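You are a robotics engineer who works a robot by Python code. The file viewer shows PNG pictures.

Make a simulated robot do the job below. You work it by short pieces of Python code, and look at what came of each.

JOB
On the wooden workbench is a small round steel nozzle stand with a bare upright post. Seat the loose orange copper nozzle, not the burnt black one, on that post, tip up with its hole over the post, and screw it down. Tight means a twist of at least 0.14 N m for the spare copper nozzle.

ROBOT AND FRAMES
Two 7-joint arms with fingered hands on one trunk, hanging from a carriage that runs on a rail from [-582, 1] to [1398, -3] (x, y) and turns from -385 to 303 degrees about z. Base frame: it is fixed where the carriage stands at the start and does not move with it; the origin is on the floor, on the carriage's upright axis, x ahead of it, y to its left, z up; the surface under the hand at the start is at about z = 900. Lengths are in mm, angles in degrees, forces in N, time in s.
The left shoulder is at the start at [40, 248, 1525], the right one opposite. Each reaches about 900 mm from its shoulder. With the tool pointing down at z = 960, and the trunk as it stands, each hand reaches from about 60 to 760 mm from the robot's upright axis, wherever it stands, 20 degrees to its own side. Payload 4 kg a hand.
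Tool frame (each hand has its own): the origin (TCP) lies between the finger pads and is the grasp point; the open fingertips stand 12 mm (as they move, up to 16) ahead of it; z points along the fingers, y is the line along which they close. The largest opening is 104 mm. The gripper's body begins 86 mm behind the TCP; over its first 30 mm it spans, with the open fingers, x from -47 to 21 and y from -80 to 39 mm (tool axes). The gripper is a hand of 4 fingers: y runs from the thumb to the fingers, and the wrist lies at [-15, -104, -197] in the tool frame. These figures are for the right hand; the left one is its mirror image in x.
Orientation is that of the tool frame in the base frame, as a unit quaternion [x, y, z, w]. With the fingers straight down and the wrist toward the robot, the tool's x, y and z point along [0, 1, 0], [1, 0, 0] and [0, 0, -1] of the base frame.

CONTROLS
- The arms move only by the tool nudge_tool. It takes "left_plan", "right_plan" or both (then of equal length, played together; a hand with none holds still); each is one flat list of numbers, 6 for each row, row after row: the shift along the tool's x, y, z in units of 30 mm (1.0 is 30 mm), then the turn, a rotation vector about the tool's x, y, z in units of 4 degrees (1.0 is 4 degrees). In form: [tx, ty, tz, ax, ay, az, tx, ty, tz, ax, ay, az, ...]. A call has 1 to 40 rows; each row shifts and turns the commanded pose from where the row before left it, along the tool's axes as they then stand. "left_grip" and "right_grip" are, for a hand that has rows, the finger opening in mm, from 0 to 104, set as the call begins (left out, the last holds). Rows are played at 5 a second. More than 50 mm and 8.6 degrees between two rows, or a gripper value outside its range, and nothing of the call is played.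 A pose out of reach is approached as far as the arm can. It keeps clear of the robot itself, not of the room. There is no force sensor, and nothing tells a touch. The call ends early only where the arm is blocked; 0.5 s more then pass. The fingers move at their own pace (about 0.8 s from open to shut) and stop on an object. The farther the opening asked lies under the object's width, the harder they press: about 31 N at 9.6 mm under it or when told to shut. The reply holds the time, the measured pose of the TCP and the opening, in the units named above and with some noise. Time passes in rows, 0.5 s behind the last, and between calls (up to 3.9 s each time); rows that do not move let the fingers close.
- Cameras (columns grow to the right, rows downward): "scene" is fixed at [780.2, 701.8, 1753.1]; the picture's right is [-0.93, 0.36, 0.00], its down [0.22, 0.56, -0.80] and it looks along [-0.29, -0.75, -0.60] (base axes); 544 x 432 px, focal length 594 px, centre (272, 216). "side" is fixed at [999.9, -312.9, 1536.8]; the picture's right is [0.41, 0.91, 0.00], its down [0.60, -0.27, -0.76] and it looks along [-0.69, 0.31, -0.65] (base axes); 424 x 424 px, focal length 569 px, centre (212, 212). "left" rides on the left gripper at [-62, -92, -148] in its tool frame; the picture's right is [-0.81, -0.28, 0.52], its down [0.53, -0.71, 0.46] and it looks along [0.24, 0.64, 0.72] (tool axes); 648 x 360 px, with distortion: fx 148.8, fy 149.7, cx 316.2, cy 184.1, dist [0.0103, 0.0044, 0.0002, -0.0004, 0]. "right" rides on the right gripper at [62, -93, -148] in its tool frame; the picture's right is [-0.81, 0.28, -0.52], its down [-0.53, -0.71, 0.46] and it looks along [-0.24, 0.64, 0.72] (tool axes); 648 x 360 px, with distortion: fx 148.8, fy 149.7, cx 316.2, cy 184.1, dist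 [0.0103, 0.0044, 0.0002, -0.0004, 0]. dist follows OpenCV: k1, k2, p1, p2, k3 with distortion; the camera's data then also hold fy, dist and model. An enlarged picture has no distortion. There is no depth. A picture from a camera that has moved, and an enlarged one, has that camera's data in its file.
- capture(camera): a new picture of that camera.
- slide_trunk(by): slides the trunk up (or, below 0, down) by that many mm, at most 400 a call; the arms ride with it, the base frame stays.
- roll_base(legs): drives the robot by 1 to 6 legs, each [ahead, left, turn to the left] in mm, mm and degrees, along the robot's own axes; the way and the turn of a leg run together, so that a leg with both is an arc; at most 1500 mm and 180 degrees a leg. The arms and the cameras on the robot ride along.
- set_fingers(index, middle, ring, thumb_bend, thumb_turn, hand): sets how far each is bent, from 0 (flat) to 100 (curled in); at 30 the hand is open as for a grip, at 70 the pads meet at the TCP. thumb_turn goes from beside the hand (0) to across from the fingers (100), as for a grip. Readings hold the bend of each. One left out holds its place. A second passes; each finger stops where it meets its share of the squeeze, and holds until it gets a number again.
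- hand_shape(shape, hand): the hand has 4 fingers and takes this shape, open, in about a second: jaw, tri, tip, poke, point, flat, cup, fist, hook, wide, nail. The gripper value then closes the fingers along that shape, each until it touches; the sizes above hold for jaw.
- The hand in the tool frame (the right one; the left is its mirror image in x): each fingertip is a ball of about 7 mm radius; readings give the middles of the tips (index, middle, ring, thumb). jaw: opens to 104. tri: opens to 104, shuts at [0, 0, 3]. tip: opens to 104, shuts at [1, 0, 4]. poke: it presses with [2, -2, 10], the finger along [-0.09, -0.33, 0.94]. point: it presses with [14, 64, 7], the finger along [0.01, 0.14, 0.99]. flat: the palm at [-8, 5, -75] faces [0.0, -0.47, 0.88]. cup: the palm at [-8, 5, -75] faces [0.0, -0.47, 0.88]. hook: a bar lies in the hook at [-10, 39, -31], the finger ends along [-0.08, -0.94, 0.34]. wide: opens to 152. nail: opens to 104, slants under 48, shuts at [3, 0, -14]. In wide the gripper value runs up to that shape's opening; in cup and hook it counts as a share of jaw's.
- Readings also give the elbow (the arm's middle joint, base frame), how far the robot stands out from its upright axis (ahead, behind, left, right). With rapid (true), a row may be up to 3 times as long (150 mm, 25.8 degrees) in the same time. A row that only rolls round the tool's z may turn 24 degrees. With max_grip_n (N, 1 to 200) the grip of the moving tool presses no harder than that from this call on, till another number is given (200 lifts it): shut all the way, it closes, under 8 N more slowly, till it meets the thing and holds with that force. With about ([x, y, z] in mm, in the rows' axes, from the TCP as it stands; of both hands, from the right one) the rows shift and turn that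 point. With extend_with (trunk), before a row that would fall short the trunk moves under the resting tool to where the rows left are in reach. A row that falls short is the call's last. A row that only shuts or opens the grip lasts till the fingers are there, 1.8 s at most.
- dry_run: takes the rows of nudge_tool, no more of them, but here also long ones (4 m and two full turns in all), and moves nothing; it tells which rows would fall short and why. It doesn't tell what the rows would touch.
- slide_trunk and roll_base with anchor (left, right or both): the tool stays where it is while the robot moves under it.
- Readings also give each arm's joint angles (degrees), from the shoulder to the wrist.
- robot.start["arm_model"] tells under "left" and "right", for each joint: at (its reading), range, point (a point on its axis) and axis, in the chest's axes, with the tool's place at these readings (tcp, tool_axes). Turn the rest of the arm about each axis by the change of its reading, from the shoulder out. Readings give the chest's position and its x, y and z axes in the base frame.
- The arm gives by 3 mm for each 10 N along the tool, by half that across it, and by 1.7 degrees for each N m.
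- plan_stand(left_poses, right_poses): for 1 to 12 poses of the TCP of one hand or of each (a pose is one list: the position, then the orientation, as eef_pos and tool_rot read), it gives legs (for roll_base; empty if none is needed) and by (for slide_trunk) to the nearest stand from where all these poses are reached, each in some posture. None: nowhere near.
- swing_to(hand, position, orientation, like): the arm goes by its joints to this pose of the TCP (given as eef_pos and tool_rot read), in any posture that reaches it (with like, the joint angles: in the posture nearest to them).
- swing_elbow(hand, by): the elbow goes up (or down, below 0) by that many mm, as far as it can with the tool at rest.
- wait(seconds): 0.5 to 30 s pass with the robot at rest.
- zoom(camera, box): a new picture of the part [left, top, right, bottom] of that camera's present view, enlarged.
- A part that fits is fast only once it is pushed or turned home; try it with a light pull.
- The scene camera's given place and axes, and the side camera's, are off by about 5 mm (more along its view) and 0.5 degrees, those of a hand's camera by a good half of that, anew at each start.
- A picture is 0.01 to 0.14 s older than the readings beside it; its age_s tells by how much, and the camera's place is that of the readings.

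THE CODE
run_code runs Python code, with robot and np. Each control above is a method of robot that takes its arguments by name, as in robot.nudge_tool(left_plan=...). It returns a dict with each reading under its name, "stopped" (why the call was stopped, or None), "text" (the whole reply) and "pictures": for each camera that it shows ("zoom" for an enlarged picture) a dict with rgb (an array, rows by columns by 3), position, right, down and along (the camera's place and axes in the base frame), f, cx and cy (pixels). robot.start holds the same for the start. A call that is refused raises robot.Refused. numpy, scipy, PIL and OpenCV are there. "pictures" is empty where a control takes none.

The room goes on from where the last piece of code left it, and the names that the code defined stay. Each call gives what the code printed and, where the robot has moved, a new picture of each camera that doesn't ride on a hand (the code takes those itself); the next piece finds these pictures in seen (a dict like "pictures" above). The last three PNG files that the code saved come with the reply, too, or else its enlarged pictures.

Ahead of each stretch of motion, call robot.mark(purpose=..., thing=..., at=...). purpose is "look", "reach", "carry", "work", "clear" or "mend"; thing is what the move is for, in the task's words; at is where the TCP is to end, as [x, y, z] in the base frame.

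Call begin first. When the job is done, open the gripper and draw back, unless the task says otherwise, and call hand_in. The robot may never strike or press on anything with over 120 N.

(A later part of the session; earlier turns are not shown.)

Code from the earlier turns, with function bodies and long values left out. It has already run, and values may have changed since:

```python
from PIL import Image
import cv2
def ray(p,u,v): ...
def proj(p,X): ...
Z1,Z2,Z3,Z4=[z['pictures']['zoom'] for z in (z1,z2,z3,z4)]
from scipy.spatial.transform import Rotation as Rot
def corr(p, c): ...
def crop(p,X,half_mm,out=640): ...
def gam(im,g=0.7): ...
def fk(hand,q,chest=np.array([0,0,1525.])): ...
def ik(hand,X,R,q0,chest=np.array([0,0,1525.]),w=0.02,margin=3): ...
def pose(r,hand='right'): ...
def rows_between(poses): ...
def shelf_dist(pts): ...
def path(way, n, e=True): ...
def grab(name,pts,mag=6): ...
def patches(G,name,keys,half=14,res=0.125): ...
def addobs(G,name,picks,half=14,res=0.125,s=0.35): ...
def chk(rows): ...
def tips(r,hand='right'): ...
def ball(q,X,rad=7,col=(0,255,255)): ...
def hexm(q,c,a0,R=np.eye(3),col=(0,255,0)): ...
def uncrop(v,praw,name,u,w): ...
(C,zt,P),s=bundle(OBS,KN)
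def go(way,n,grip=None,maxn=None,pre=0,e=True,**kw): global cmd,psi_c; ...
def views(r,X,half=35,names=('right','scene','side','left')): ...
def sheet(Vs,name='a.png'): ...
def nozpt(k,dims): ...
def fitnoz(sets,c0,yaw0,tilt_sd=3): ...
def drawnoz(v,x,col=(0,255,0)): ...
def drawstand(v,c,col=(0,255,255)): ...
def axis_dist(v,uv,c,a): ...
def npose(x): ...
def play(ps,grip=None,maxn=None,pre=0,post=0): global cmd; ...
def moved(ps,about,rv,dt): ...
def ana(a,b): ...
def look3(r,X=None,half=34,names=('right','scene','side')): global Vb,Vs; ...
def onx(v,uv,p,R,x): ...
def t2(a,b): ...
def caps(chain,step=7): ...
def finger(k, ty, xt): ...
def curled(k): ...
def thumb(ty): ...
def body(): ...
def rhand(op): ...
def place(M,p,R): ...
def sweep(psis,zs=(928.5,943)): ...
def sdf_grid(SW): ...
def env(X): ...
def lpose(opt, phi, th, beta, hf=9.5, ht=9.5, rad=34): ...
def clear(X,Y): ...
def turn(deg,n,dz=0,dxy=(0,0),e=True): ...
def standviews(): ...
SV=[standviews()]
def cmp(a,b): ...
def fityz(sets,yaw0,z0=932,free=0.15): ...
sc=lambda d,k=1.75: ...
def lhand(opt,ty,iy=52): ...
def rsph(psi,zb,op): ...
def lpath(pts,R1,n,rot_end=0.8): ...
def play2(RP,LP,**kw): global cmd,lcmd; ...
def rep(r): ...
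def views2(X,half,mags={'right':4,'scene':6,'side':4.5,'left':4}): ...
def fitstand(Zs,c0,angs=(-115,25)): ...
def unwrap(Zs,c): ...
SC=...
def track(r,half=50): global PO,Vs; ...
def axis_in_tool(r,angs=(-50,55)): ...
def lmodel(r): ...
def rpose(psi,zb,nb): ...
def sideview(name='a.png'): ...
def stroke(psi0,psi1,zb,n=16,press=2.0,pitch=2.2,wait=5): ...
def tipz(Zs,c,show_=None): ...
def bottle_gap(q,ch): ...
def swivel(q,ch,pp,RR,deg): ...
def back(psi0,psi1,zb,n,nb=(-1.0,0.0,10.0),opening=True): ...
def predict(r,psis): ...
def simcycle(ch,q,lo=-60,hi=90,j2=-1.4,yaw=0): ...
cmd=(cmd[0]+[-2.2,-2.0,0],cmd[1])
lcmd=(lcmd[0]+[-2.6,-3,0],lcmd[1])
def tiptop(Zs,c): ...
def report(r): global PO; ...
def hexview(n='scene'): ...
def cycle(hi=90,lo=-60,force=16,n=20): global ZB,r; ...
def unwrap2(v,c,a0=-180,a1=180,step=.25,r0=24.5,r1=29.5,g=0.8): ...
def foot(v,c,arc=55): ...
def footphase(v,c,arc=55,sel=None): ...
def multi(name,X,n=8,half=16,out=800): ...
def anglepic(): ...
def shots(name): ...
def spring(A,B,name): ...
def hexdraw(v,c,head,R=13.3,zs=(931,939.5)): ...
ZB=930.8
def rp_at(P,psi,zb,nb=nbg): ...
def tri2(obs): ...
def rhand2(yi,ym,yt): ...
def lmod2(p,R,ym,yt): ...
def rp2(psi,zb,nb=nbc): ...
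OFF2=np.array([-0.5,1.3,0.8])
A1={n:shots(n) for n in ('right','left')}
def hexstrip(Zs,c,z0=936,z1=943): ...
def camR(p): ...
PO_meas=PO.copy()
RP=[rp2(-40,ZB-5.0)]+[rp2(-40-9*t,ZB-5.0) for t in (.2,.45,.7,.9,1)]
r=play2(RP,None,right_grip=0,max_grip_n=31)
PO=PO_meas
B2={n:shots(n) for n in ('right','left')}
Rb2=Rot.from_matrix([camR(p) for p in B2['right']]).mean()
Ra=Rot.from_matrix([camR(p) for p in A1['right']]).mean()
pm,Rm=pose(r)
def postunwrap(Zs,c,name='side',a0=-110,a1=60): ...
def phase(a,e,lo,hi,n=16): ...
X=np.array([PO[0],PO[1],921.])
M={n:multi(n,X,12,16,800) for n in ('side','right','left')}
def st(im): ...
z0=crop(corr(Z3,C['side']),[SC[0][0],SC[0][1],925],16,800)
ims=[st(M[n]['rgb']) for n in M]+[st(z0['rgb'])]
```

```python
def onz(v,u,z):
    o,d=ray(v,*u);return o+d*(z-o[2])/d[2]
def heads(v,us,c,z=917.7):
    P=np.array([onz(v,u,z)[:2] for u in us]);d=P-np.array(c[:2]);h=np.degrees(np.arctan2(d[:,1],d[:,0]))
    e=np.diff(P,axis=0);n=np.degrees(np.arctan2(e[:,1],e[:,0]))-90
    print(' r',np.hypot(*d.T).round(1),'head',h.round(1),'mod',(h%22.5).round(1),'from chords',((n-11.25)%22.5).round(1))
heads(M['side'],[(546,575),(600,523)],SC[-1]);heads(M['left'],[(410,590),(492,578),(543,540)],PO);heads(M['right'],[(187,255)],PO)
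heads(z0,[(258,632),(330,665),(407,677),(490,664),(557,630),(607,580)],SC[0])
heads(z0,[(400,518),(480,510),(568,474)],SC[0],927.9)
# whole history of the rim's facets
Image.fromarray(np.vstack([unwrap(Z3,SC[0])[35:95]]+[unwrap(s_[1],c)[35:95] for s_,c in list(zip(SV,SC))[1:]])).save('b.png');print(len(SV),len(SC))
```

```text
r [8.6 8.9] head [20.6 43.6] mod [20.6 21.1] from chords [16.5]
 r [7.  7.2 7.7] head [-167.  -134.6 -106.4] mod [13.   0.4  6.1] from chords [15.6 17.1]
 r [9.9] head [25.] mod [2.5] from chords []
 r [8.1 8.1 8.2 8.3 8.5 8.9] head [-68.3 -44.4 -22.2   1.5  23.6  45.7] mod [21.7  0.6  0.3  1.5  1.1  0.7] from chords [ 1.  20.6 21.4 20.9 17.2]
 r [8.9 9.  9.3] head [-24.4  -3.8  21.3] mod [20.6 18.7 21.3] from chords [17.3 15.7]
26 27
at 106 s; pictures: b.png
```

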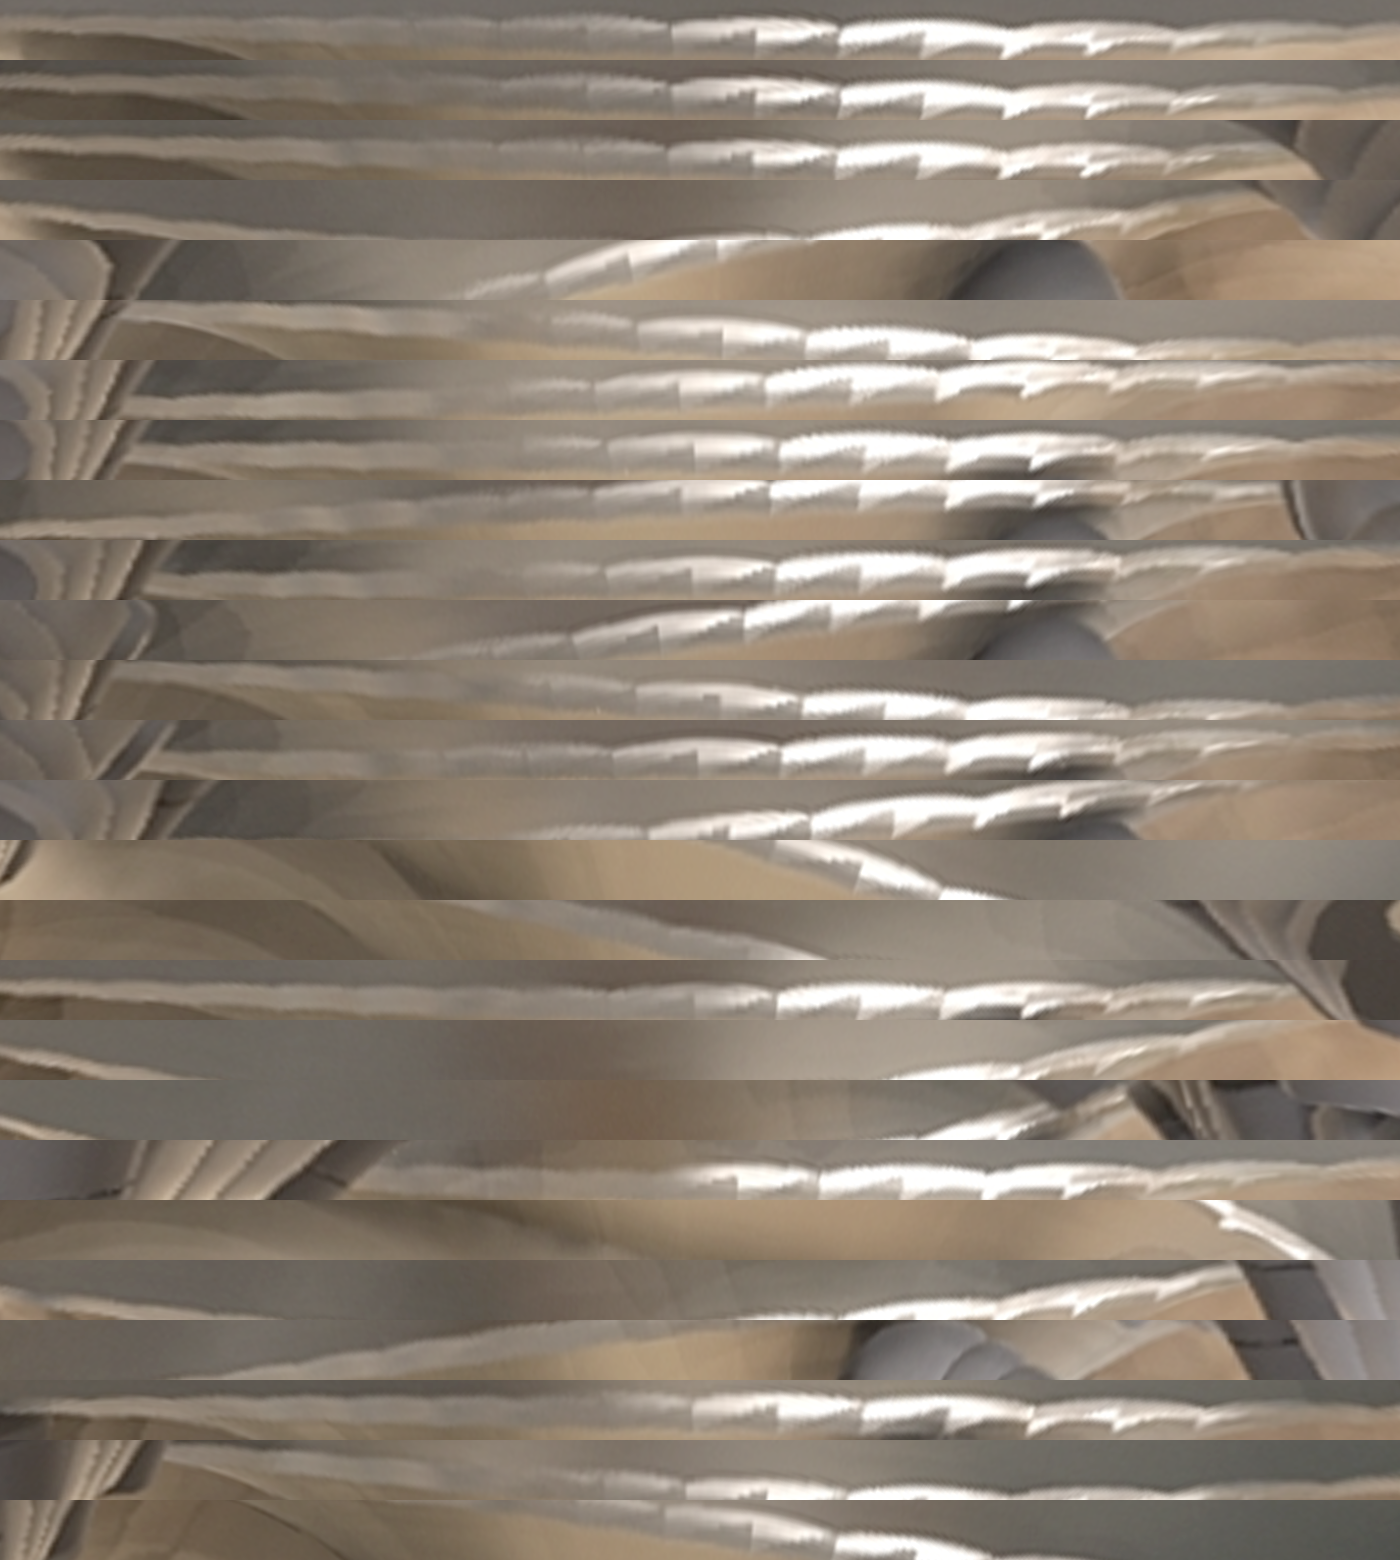

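```python
robot.mark(purpose='clear',thing='nozzle stand',at=[float(x) for x in lcmd[0]])
r=robot.set_fingers(middle=42,thumb_bend=42,hand='left');rep(r)
track(r)
pm,Rm=pose(r);nbm=Rm.T@(np.array([PO[0],PO[1],ZB])-pm);print('nozzle in tool',nbm)
print('A1->now (commanded -43)',np.degrees((Rot.from_matrix(camR(robot.capture(camera='right')['pictures']['right']))*Ra.inv()).as_rotvec()))
Image.fromarray(np.vstack([hexstrip(SV[i][0],SC[i]) for i in (-3,-2,-1)])).save('a.png')
```

```text
t 107.2 stopped None
  right [485.7 -87.  939. ] meas-cmd [-0.69  2.56  4.01] rot err [ 0.11 -0.13 -0.14] w 10.6 [62.0, 72.0, 100.0, 63.0, 98.0] [[7.2, 16.7, 4.8], [-9.9, 4.5, 1.1], [-25.0, -3.8, -65.0], [6.5, -14.5, 2.7]]
  left [490.9 -91.1 919.9] meas-cmd [1.29 2.19 0.64] rot err [-0.04 -0.2  -0.34] w 127.6 [0.0, 42.0, 100.0, 39.0, 98.0] [[-12.3, 94.6, -23.2], [10.8, 43.1, 3.4], [25.2, -9.2, -62.9], [-0.2, -45.5, 3.2]]
  psi -49.2 [40.5, 2.9, -49.1, 67.7, -8.4, -94.0, 89.2] [126.4, -240.9, 1130.5] [-136.6, 0.9, 1364.1]
stand [491.2  -88.55]
left tips r,heading,h [(np.float64(43.1), 19, np.float64(15.0)), (np.float64(46.3), -155, np.float64(12.1))]
nozzle in tool [3.16 4.14 8.42]
A1->now (commanded -43) [ -0.09   0.01 -43.06]
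at 107 s; pictures: scene, side, c.png, b.png, a.png
```

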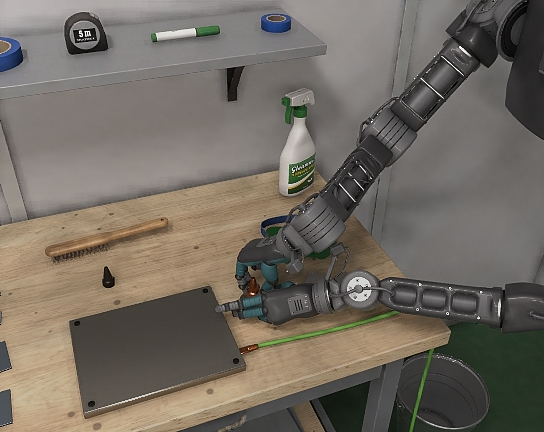

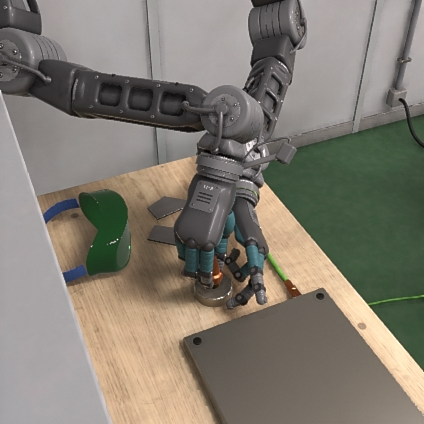

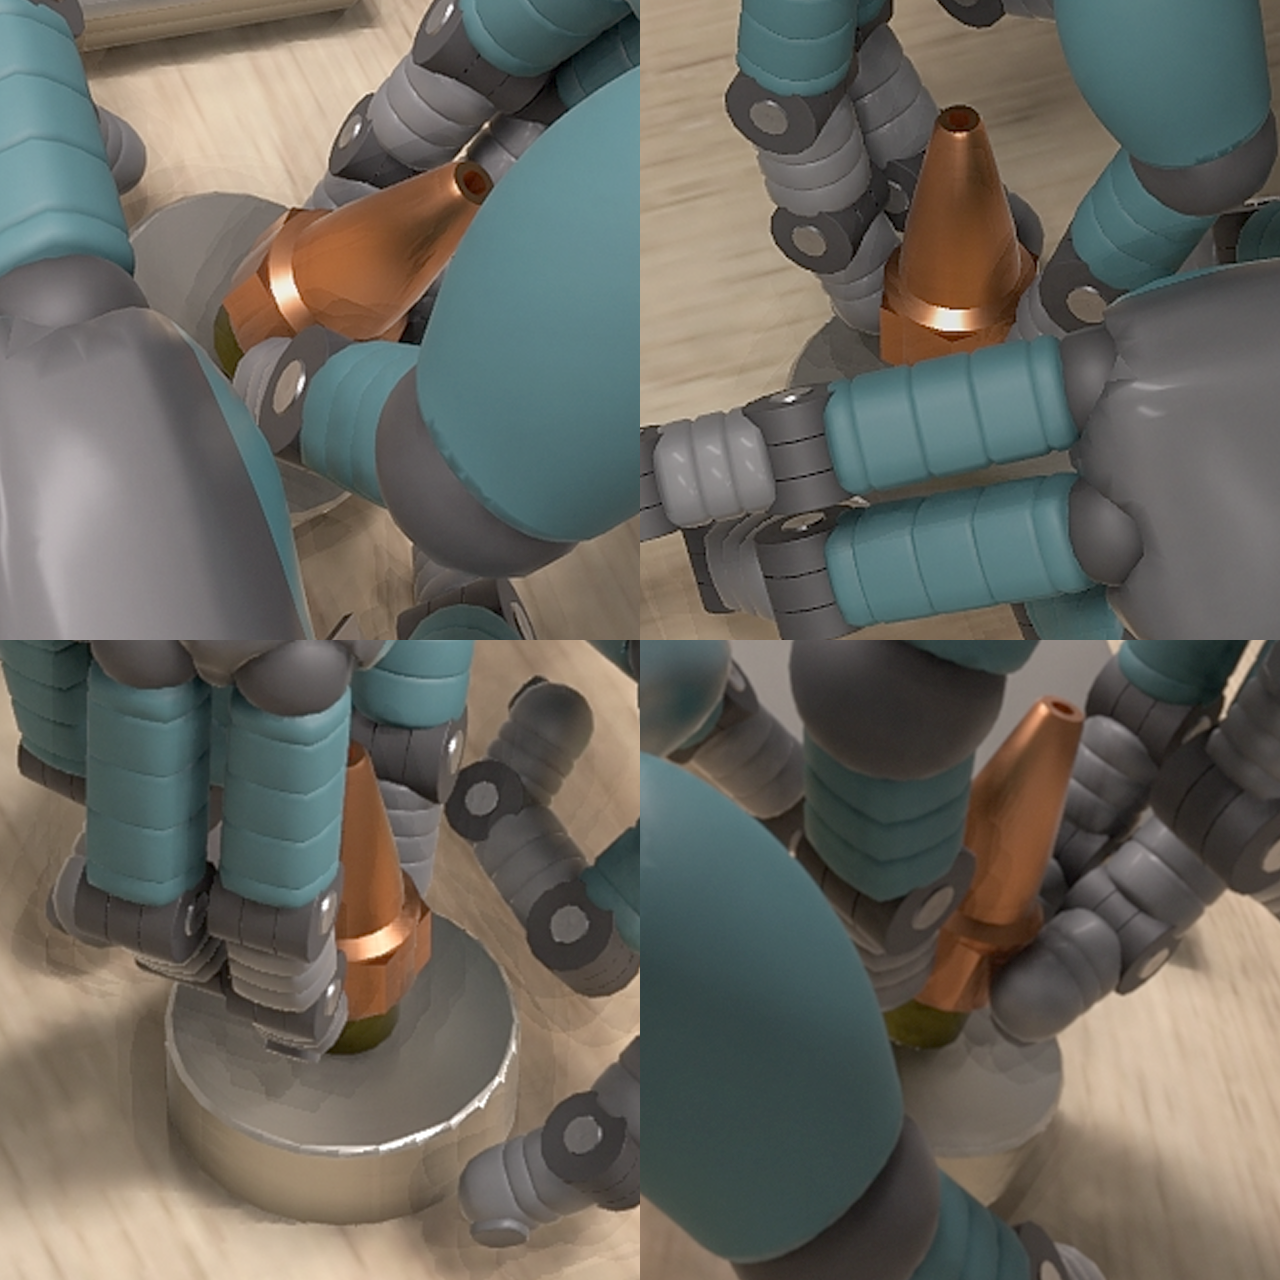

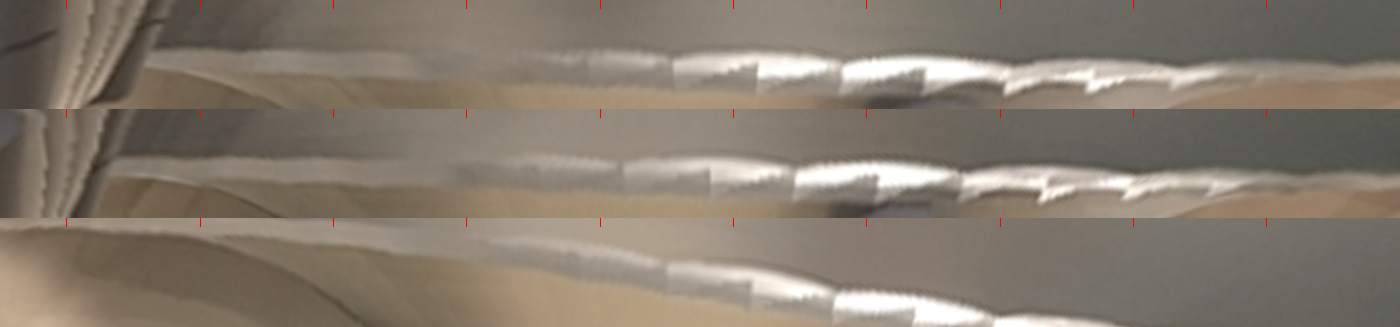

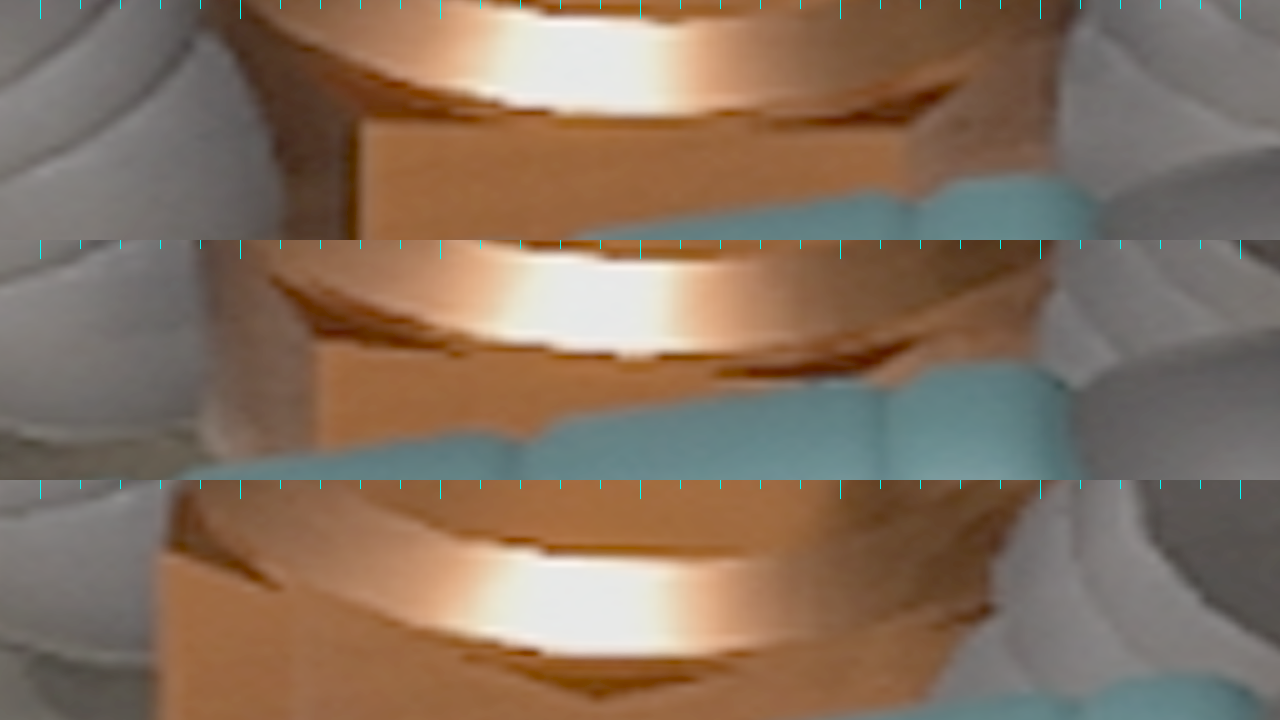

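```python
c=fitstand(SV[-1][1],np.array([491.5,-84.5]));print('stand',c);SC[-1]=c;PO=np.array([c[0]-.1,c[1]+.3,928.7])
pm,Rm=pose(r);print('nozzle in tool',Rm.T@(np.array([PO[0],PO[1],ZB])-pm))
Image.fromarray(np.vstack([unwrap(Z3,SC[0]),unwrap(SV[-2][1],SC[-2]),unwrap(SV[-1][1],c)])).save('b.png')
u=np.array([-.375,.927,0]);up=np.array([0,0,1.])
RZ=[2,4,6,14,28,46,66,86,103,115,120];LB=[1,4,10,20,34,52,72,92,109,121,126];LZ=[1,3,7,13,21,32,45,58,69,77,80]
RP=[(cmd[0]+up*z+np.array([0.5,1.5,0])*min(1,(i+1)/3),cmd[1]) for i,z in enumerate(RZ)]
LP=[(lcmd[0]+u*b_+up*z,lcmd[1]) for b_,z in zip(LB,LZ)]
noz=np.array([[PO[0],PO[1],z,rr] for z,rr in [(932,13.3),(937,13.3),(942,12),(948,9.5),(955,8),(962,6.5),(970,4.5),(975,3.5)]])
q=np.array(r['right_joint angles']);ch=np.array(r['chest position'])
for a_,l_ in zip(RP,LP):
    H=place(rhand2(29,30,-31),a_[0]+OFF2,a_[1]);L=lmod2(l_[0]+[1.3,2.2,.6],l_[1],43,-45.5);X=L.copy();X[:,:2]-=PO[:2]
    q,e=ik('right',*a_,q,ch,margin=1);pts=fk('right',q,ch)[2]
    print('hands',round(clear(H,L),1),'R-nozzle',round(clear(H,noz),1),'L-nozzle',round(clear(L,noz),1),'L-env',round(env(X).min(),1),'bottle',int(bottle_gap(q,ch)),'shelf',shelf_dist(pts),pts[3].round(0))
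d=robot.dry_run(right_plan=rows_between([cmd]+RP),left_plan=rows_between([lcmd]+LP));print(d['text'][:600])
```

```text
stand [492.4 -85.4]
nozzle in tool [6.13 2.54 8.39]
hands 8.4 R-nozzle 6.9 L-nozzle 20.2 L-env 6.1 bottle 226 shelf 219 [ 130. -242. 1130.]
hands 10.3 R-nozzle 6.6 L-nozzle 22.1 L-env 8.1 bottle 226 shelf 218 [ 130. -242. 1130.]
hands 14.1 R-nozzle 6.5 L-nozzle 22.5 L-env 12.1 bottle 226 shelf 218 [ 131. -242. 1131.]
hands 17.6 R-nozzle 8.2 L-nozzle 23.7 L-env 15.6 bottle 225 shelf 215 [ 132. -243. 1132.]
hands 23.6 R-nozzle 12.4 L-nozzle 30.0 L-env 23.6 bottle 222 shelf 211 [ 134. -245. 1134.]
hands 35.1 R-nozzle 16.5 L-nozzle 42.8 L-env 33.2 bottle 219 shelf 204 [ 137. -247. 1137.]
hands 49.8 R-nozzle 25.5 L-nozzle 61.3 L-env 42.8 bottle 216 shelf 197 [ 141. -248. 1141.]
hands 67.1 R-nozzle 41.0 L-nozzle 81.8 L-env 55.8 bottle 214 shelf 189 [ 146. -249. 1146.]
hands 83.0 R-nozzle 56.2 L-nozzle 100.1 L-env 67.5 bottle 212 shelf 182 [ 150. -249. 1151.]
hands 94.6 R-nozzle 67.3 L-nozzle 113.1 L-env 75.2 bottle 211 shelf 178 [ 153. -249. 1154.]
hands 99.6 R-nozzle 72.0 L-nozzle 118.3 L-env 77.6 bottle 211 shelf 176 [ 154. -249. 1156.]
every row is in reach
left fingertips at the last pose, as now bent (base frame): [[526.0, 65.0, 1034.0], [485.0, 41.0, 993.0], [412.0, 85.0, 1010.0], [402.0, 9.0, 991.0]]
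right fingertips at the last pose, as now bent (base frame): [[502.0, -95.0, 1051.0], [481.0, -97.0, 1055.0], [462.0, -100.0, 1120.0], [482.0, -73.0, 1053.0]]
at 107 s; pictures: scene, side, b.png
```

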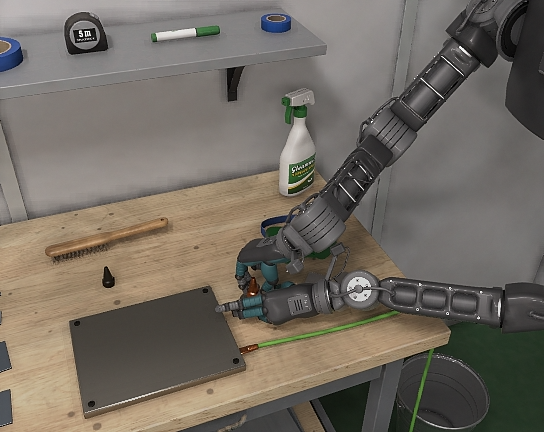

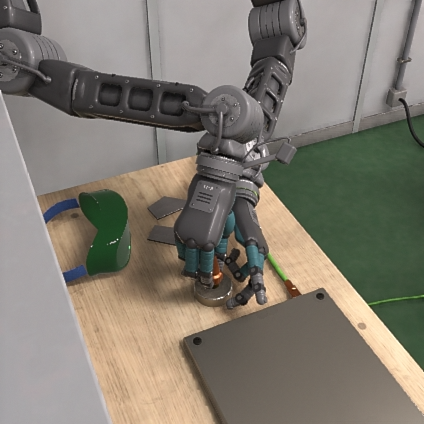

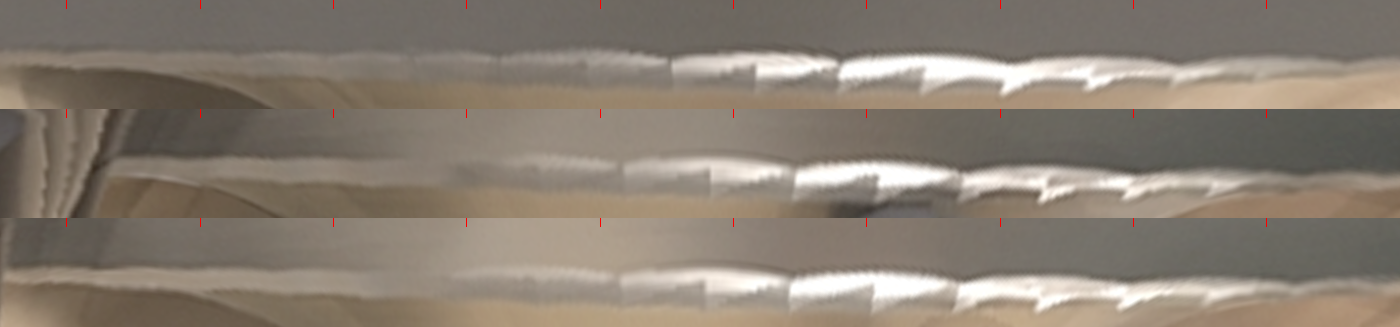

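```python
robot.mark(purpose='clear',thing='copper nozzle and nozzle stand',at=[float(x) for x in RP[-1][0]])
r=play2(RP,LP,right_grip=48)
track(r,60)
X=np.array([PO[0],PO[1],940.])
F={n:multi(n,X,6,42,800) for n in ('side','scene')}
Image.fromarray(np.hstack([gam(np.clip(F[n]['rgb'],0,255)) for n in F])).save('a.png')
```

```text
t 109.9 stopped None
  right [ 485.8  -86.9 1057.4] meas-cmd [-1.09  1.16  2.41] rot err [ 0.11 -0.13 -0.25] w 48.8 [51.0, 52.0, 95.0, 51.0, 100.0] [[8.7, 31.9, 4.3], [-9.6, 31.0, 3.3], [-25.5, -6.8, -55.5], [-0.1, -32.4, 3.5]]
  left [443.5  22.9 997.9] meas-cmd [ 1.14 -0.61 -1.36] rot err [-0.1  -0.28 -0.32] w 127.2 [0.0, 42.0, 100.0, 47.0, 98.0] [[-12.3, 94.6, -23.2], [10.8, 43.1, 3.4], [25.2, -9.2, -62.9], [-0.2, -45.5, 3.2]]
  psi -49.3 [46.7, 3.7, -45.8, 78.7, -5.8, -108.1, 82.3] [155.4, -247.7, 1154.6] [-136.9, -0.5, 1364.4]
stand [492.45 -85.4 ]
left tips r,heading,h [(np.float64(124.8), 94, np.float64(93.1)), (np.float64(128.6), 135, np.float64(90.0))]
at 110 s; pictures: scene, side, c.png, b.png, a.png
```

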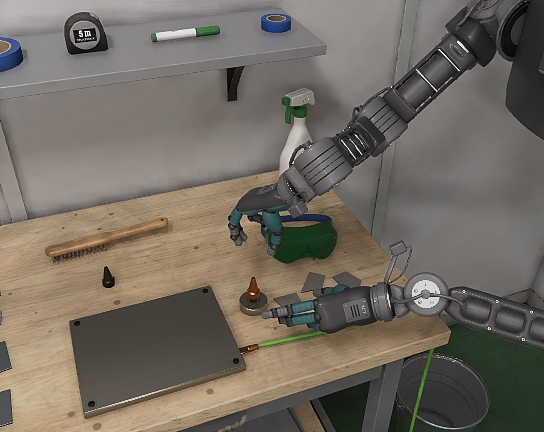

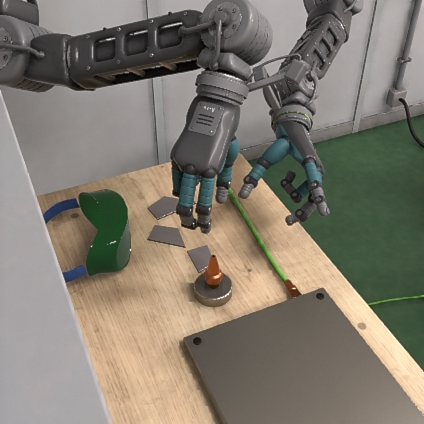

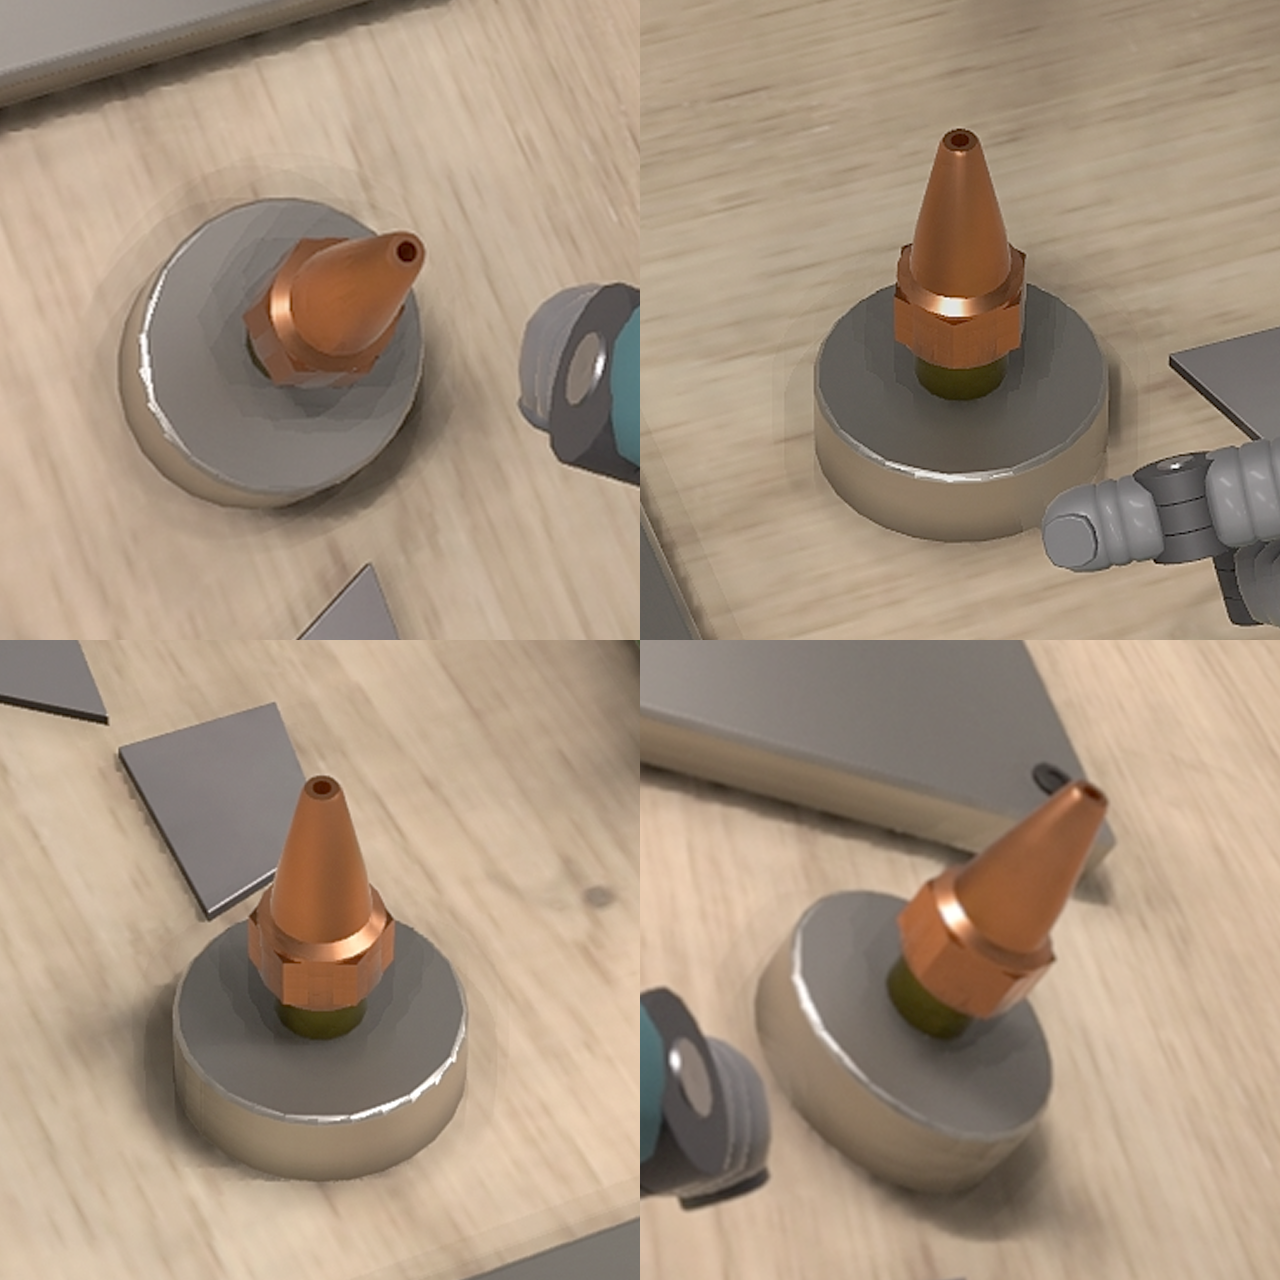

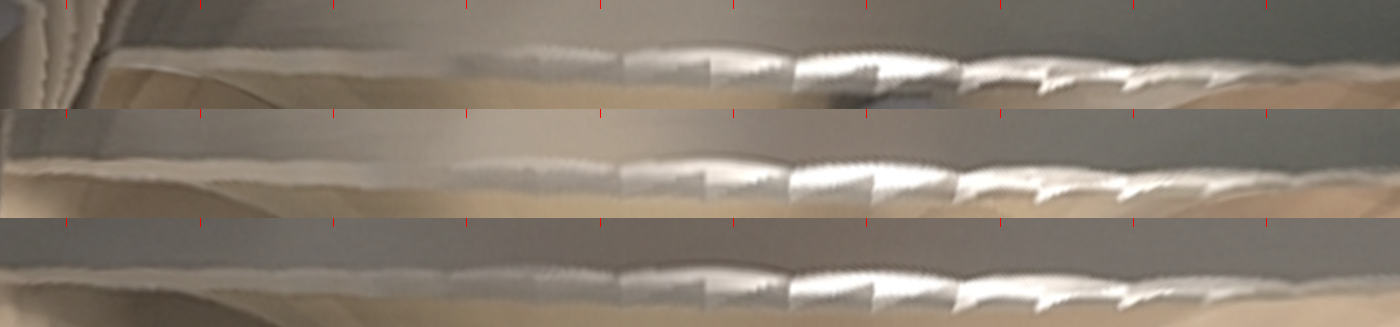

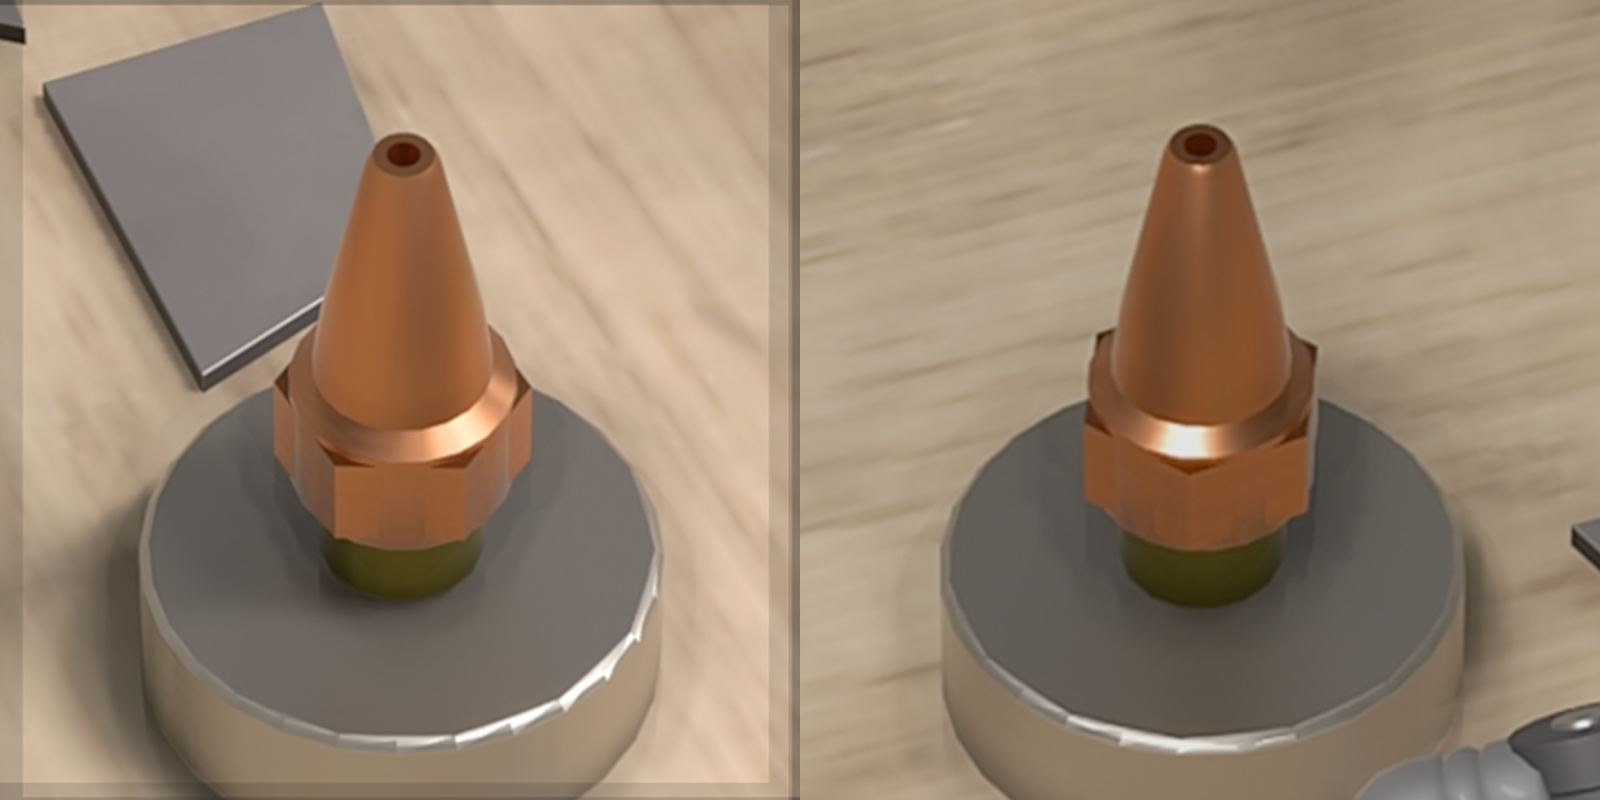

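```python
tip=tri2([(F['side'],(404,153)),(F['scene'],(400,145))]);print('tip',tip,'stand',PO)
def zcorner(v,u,c,R=13.3):
    o,d=ray(v,*u);e=o[:2]-np.array(c[:2]);A=d[:2]@d[:2];B=2*e@d[:2];Cc=e@e-R*R;t=(-B-np.sqrt(max(B*B-4*A*Cc,0)))/(2*A);P=o+t*d
    return round(P[2],1),round(np.degrees(np.arctan2(P[1]-c[1],P[0]-c[0])),1)
print('hex corners',[zcorner(F['side'],u,PO) for u in [(337,538),(466,540),(335,466),(468,467)]])
now={n:robot.capture(camera=n)['pictures'][n] for n in ('scene','side')}
st0=robot.start['pictures']
Image.fromarray(np.hstack([st0['scene']['rgb'],now['scene']['rgb']])).resize((2176*3//4,864*3//4),Image.LANCZOS).save('a.png')
Image.fromarray(np.hstack([st0['side']['rgb'],now['side']['rgb']])).resize((1696,848),Image.LANCZOS).save('b.png')
cs=corr(now['scene'],C['scene']);pb=onz(cs,(108.5,284),899.7);print('black',pb)
K=multi('scene',pb+[0,0,20],6,42,800)
Image.fromarray(np.hstack([gam(np.clip(K['rgb'],0,255),.5),gam(np.clip(F['scene']['rgb'],0,255))])).save('c.png')
```

```text
tip [492.33 -84.62 976.68] stand [492.35 -85.1  928.7 ]
hex corners [(np.float64(931.4), np.float64(-53.8)), (np.float64(930.8), np.float64(7.2)), (np.float64(942.4), np.float64(-54.5)), (np.float64(942.0), np.float64(8.0))]
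black [ 750.76 -250.21  899.7 ]
at 110 s; pictures: a.png, b.png, c.png
```

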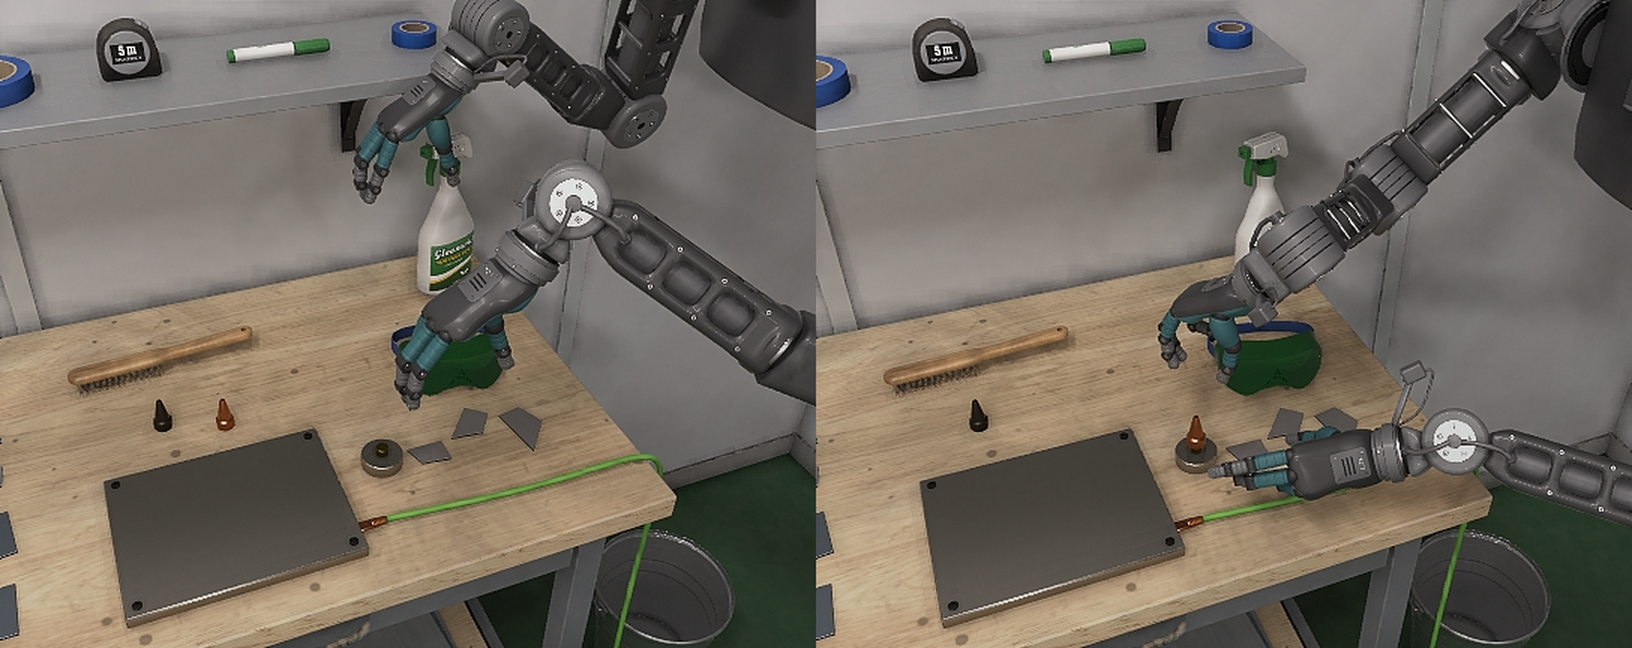

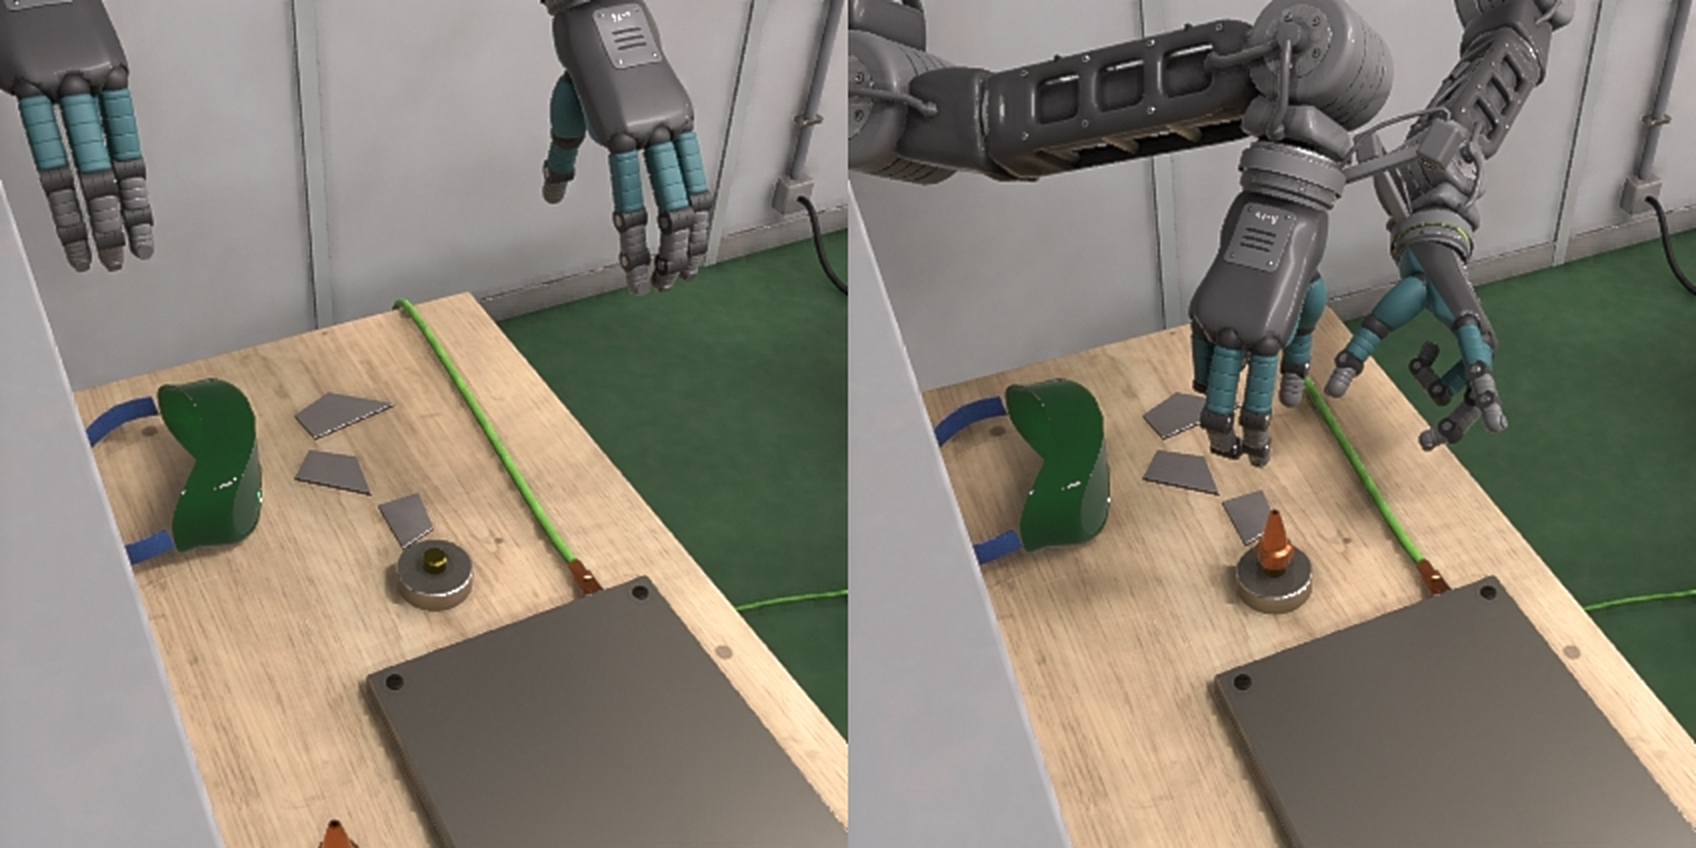

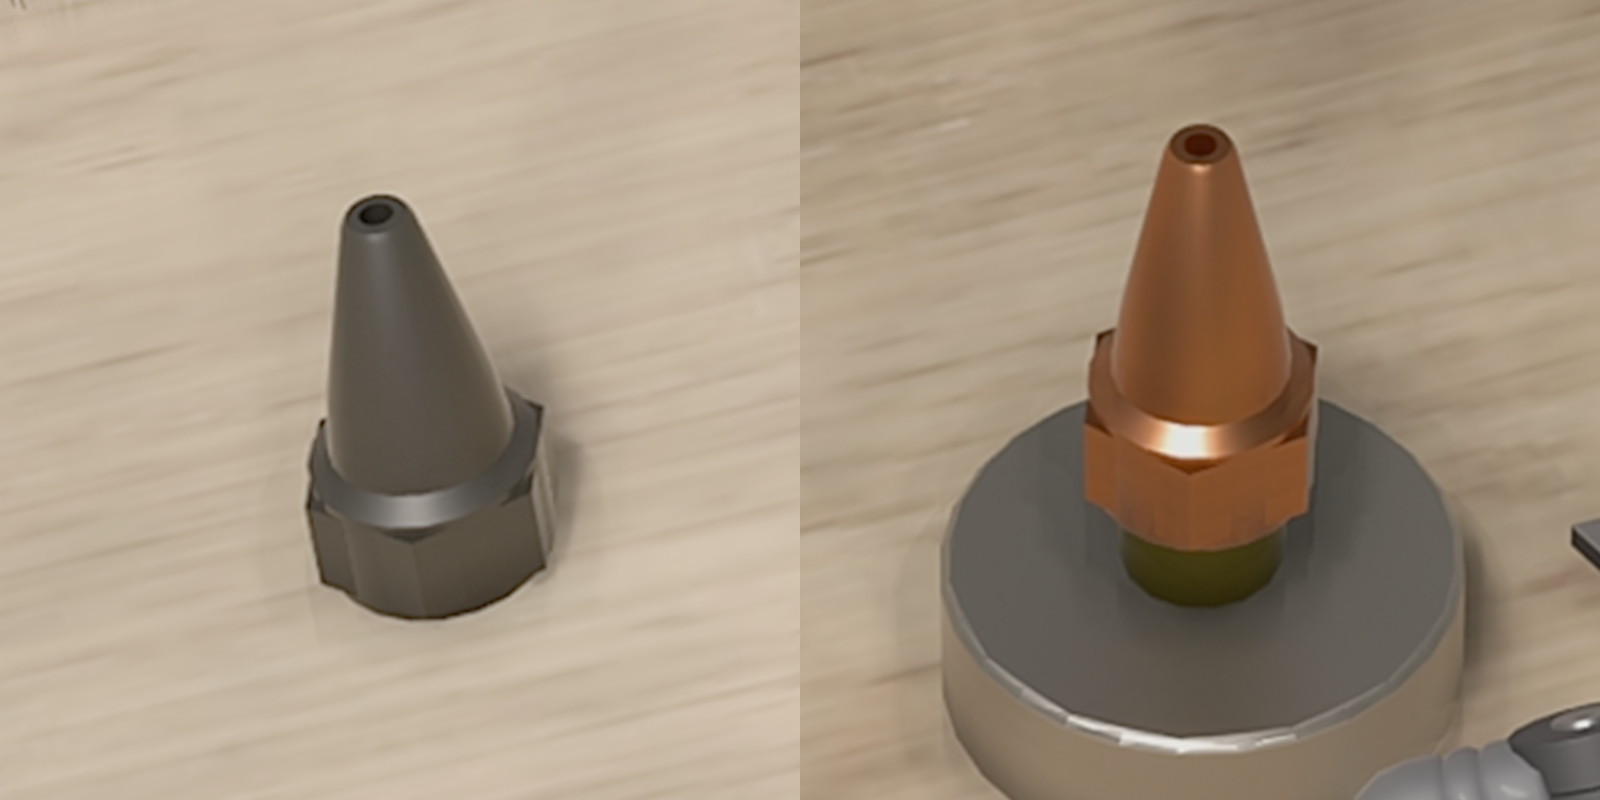

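Request:
hand_in()

```text
Handed in.
```

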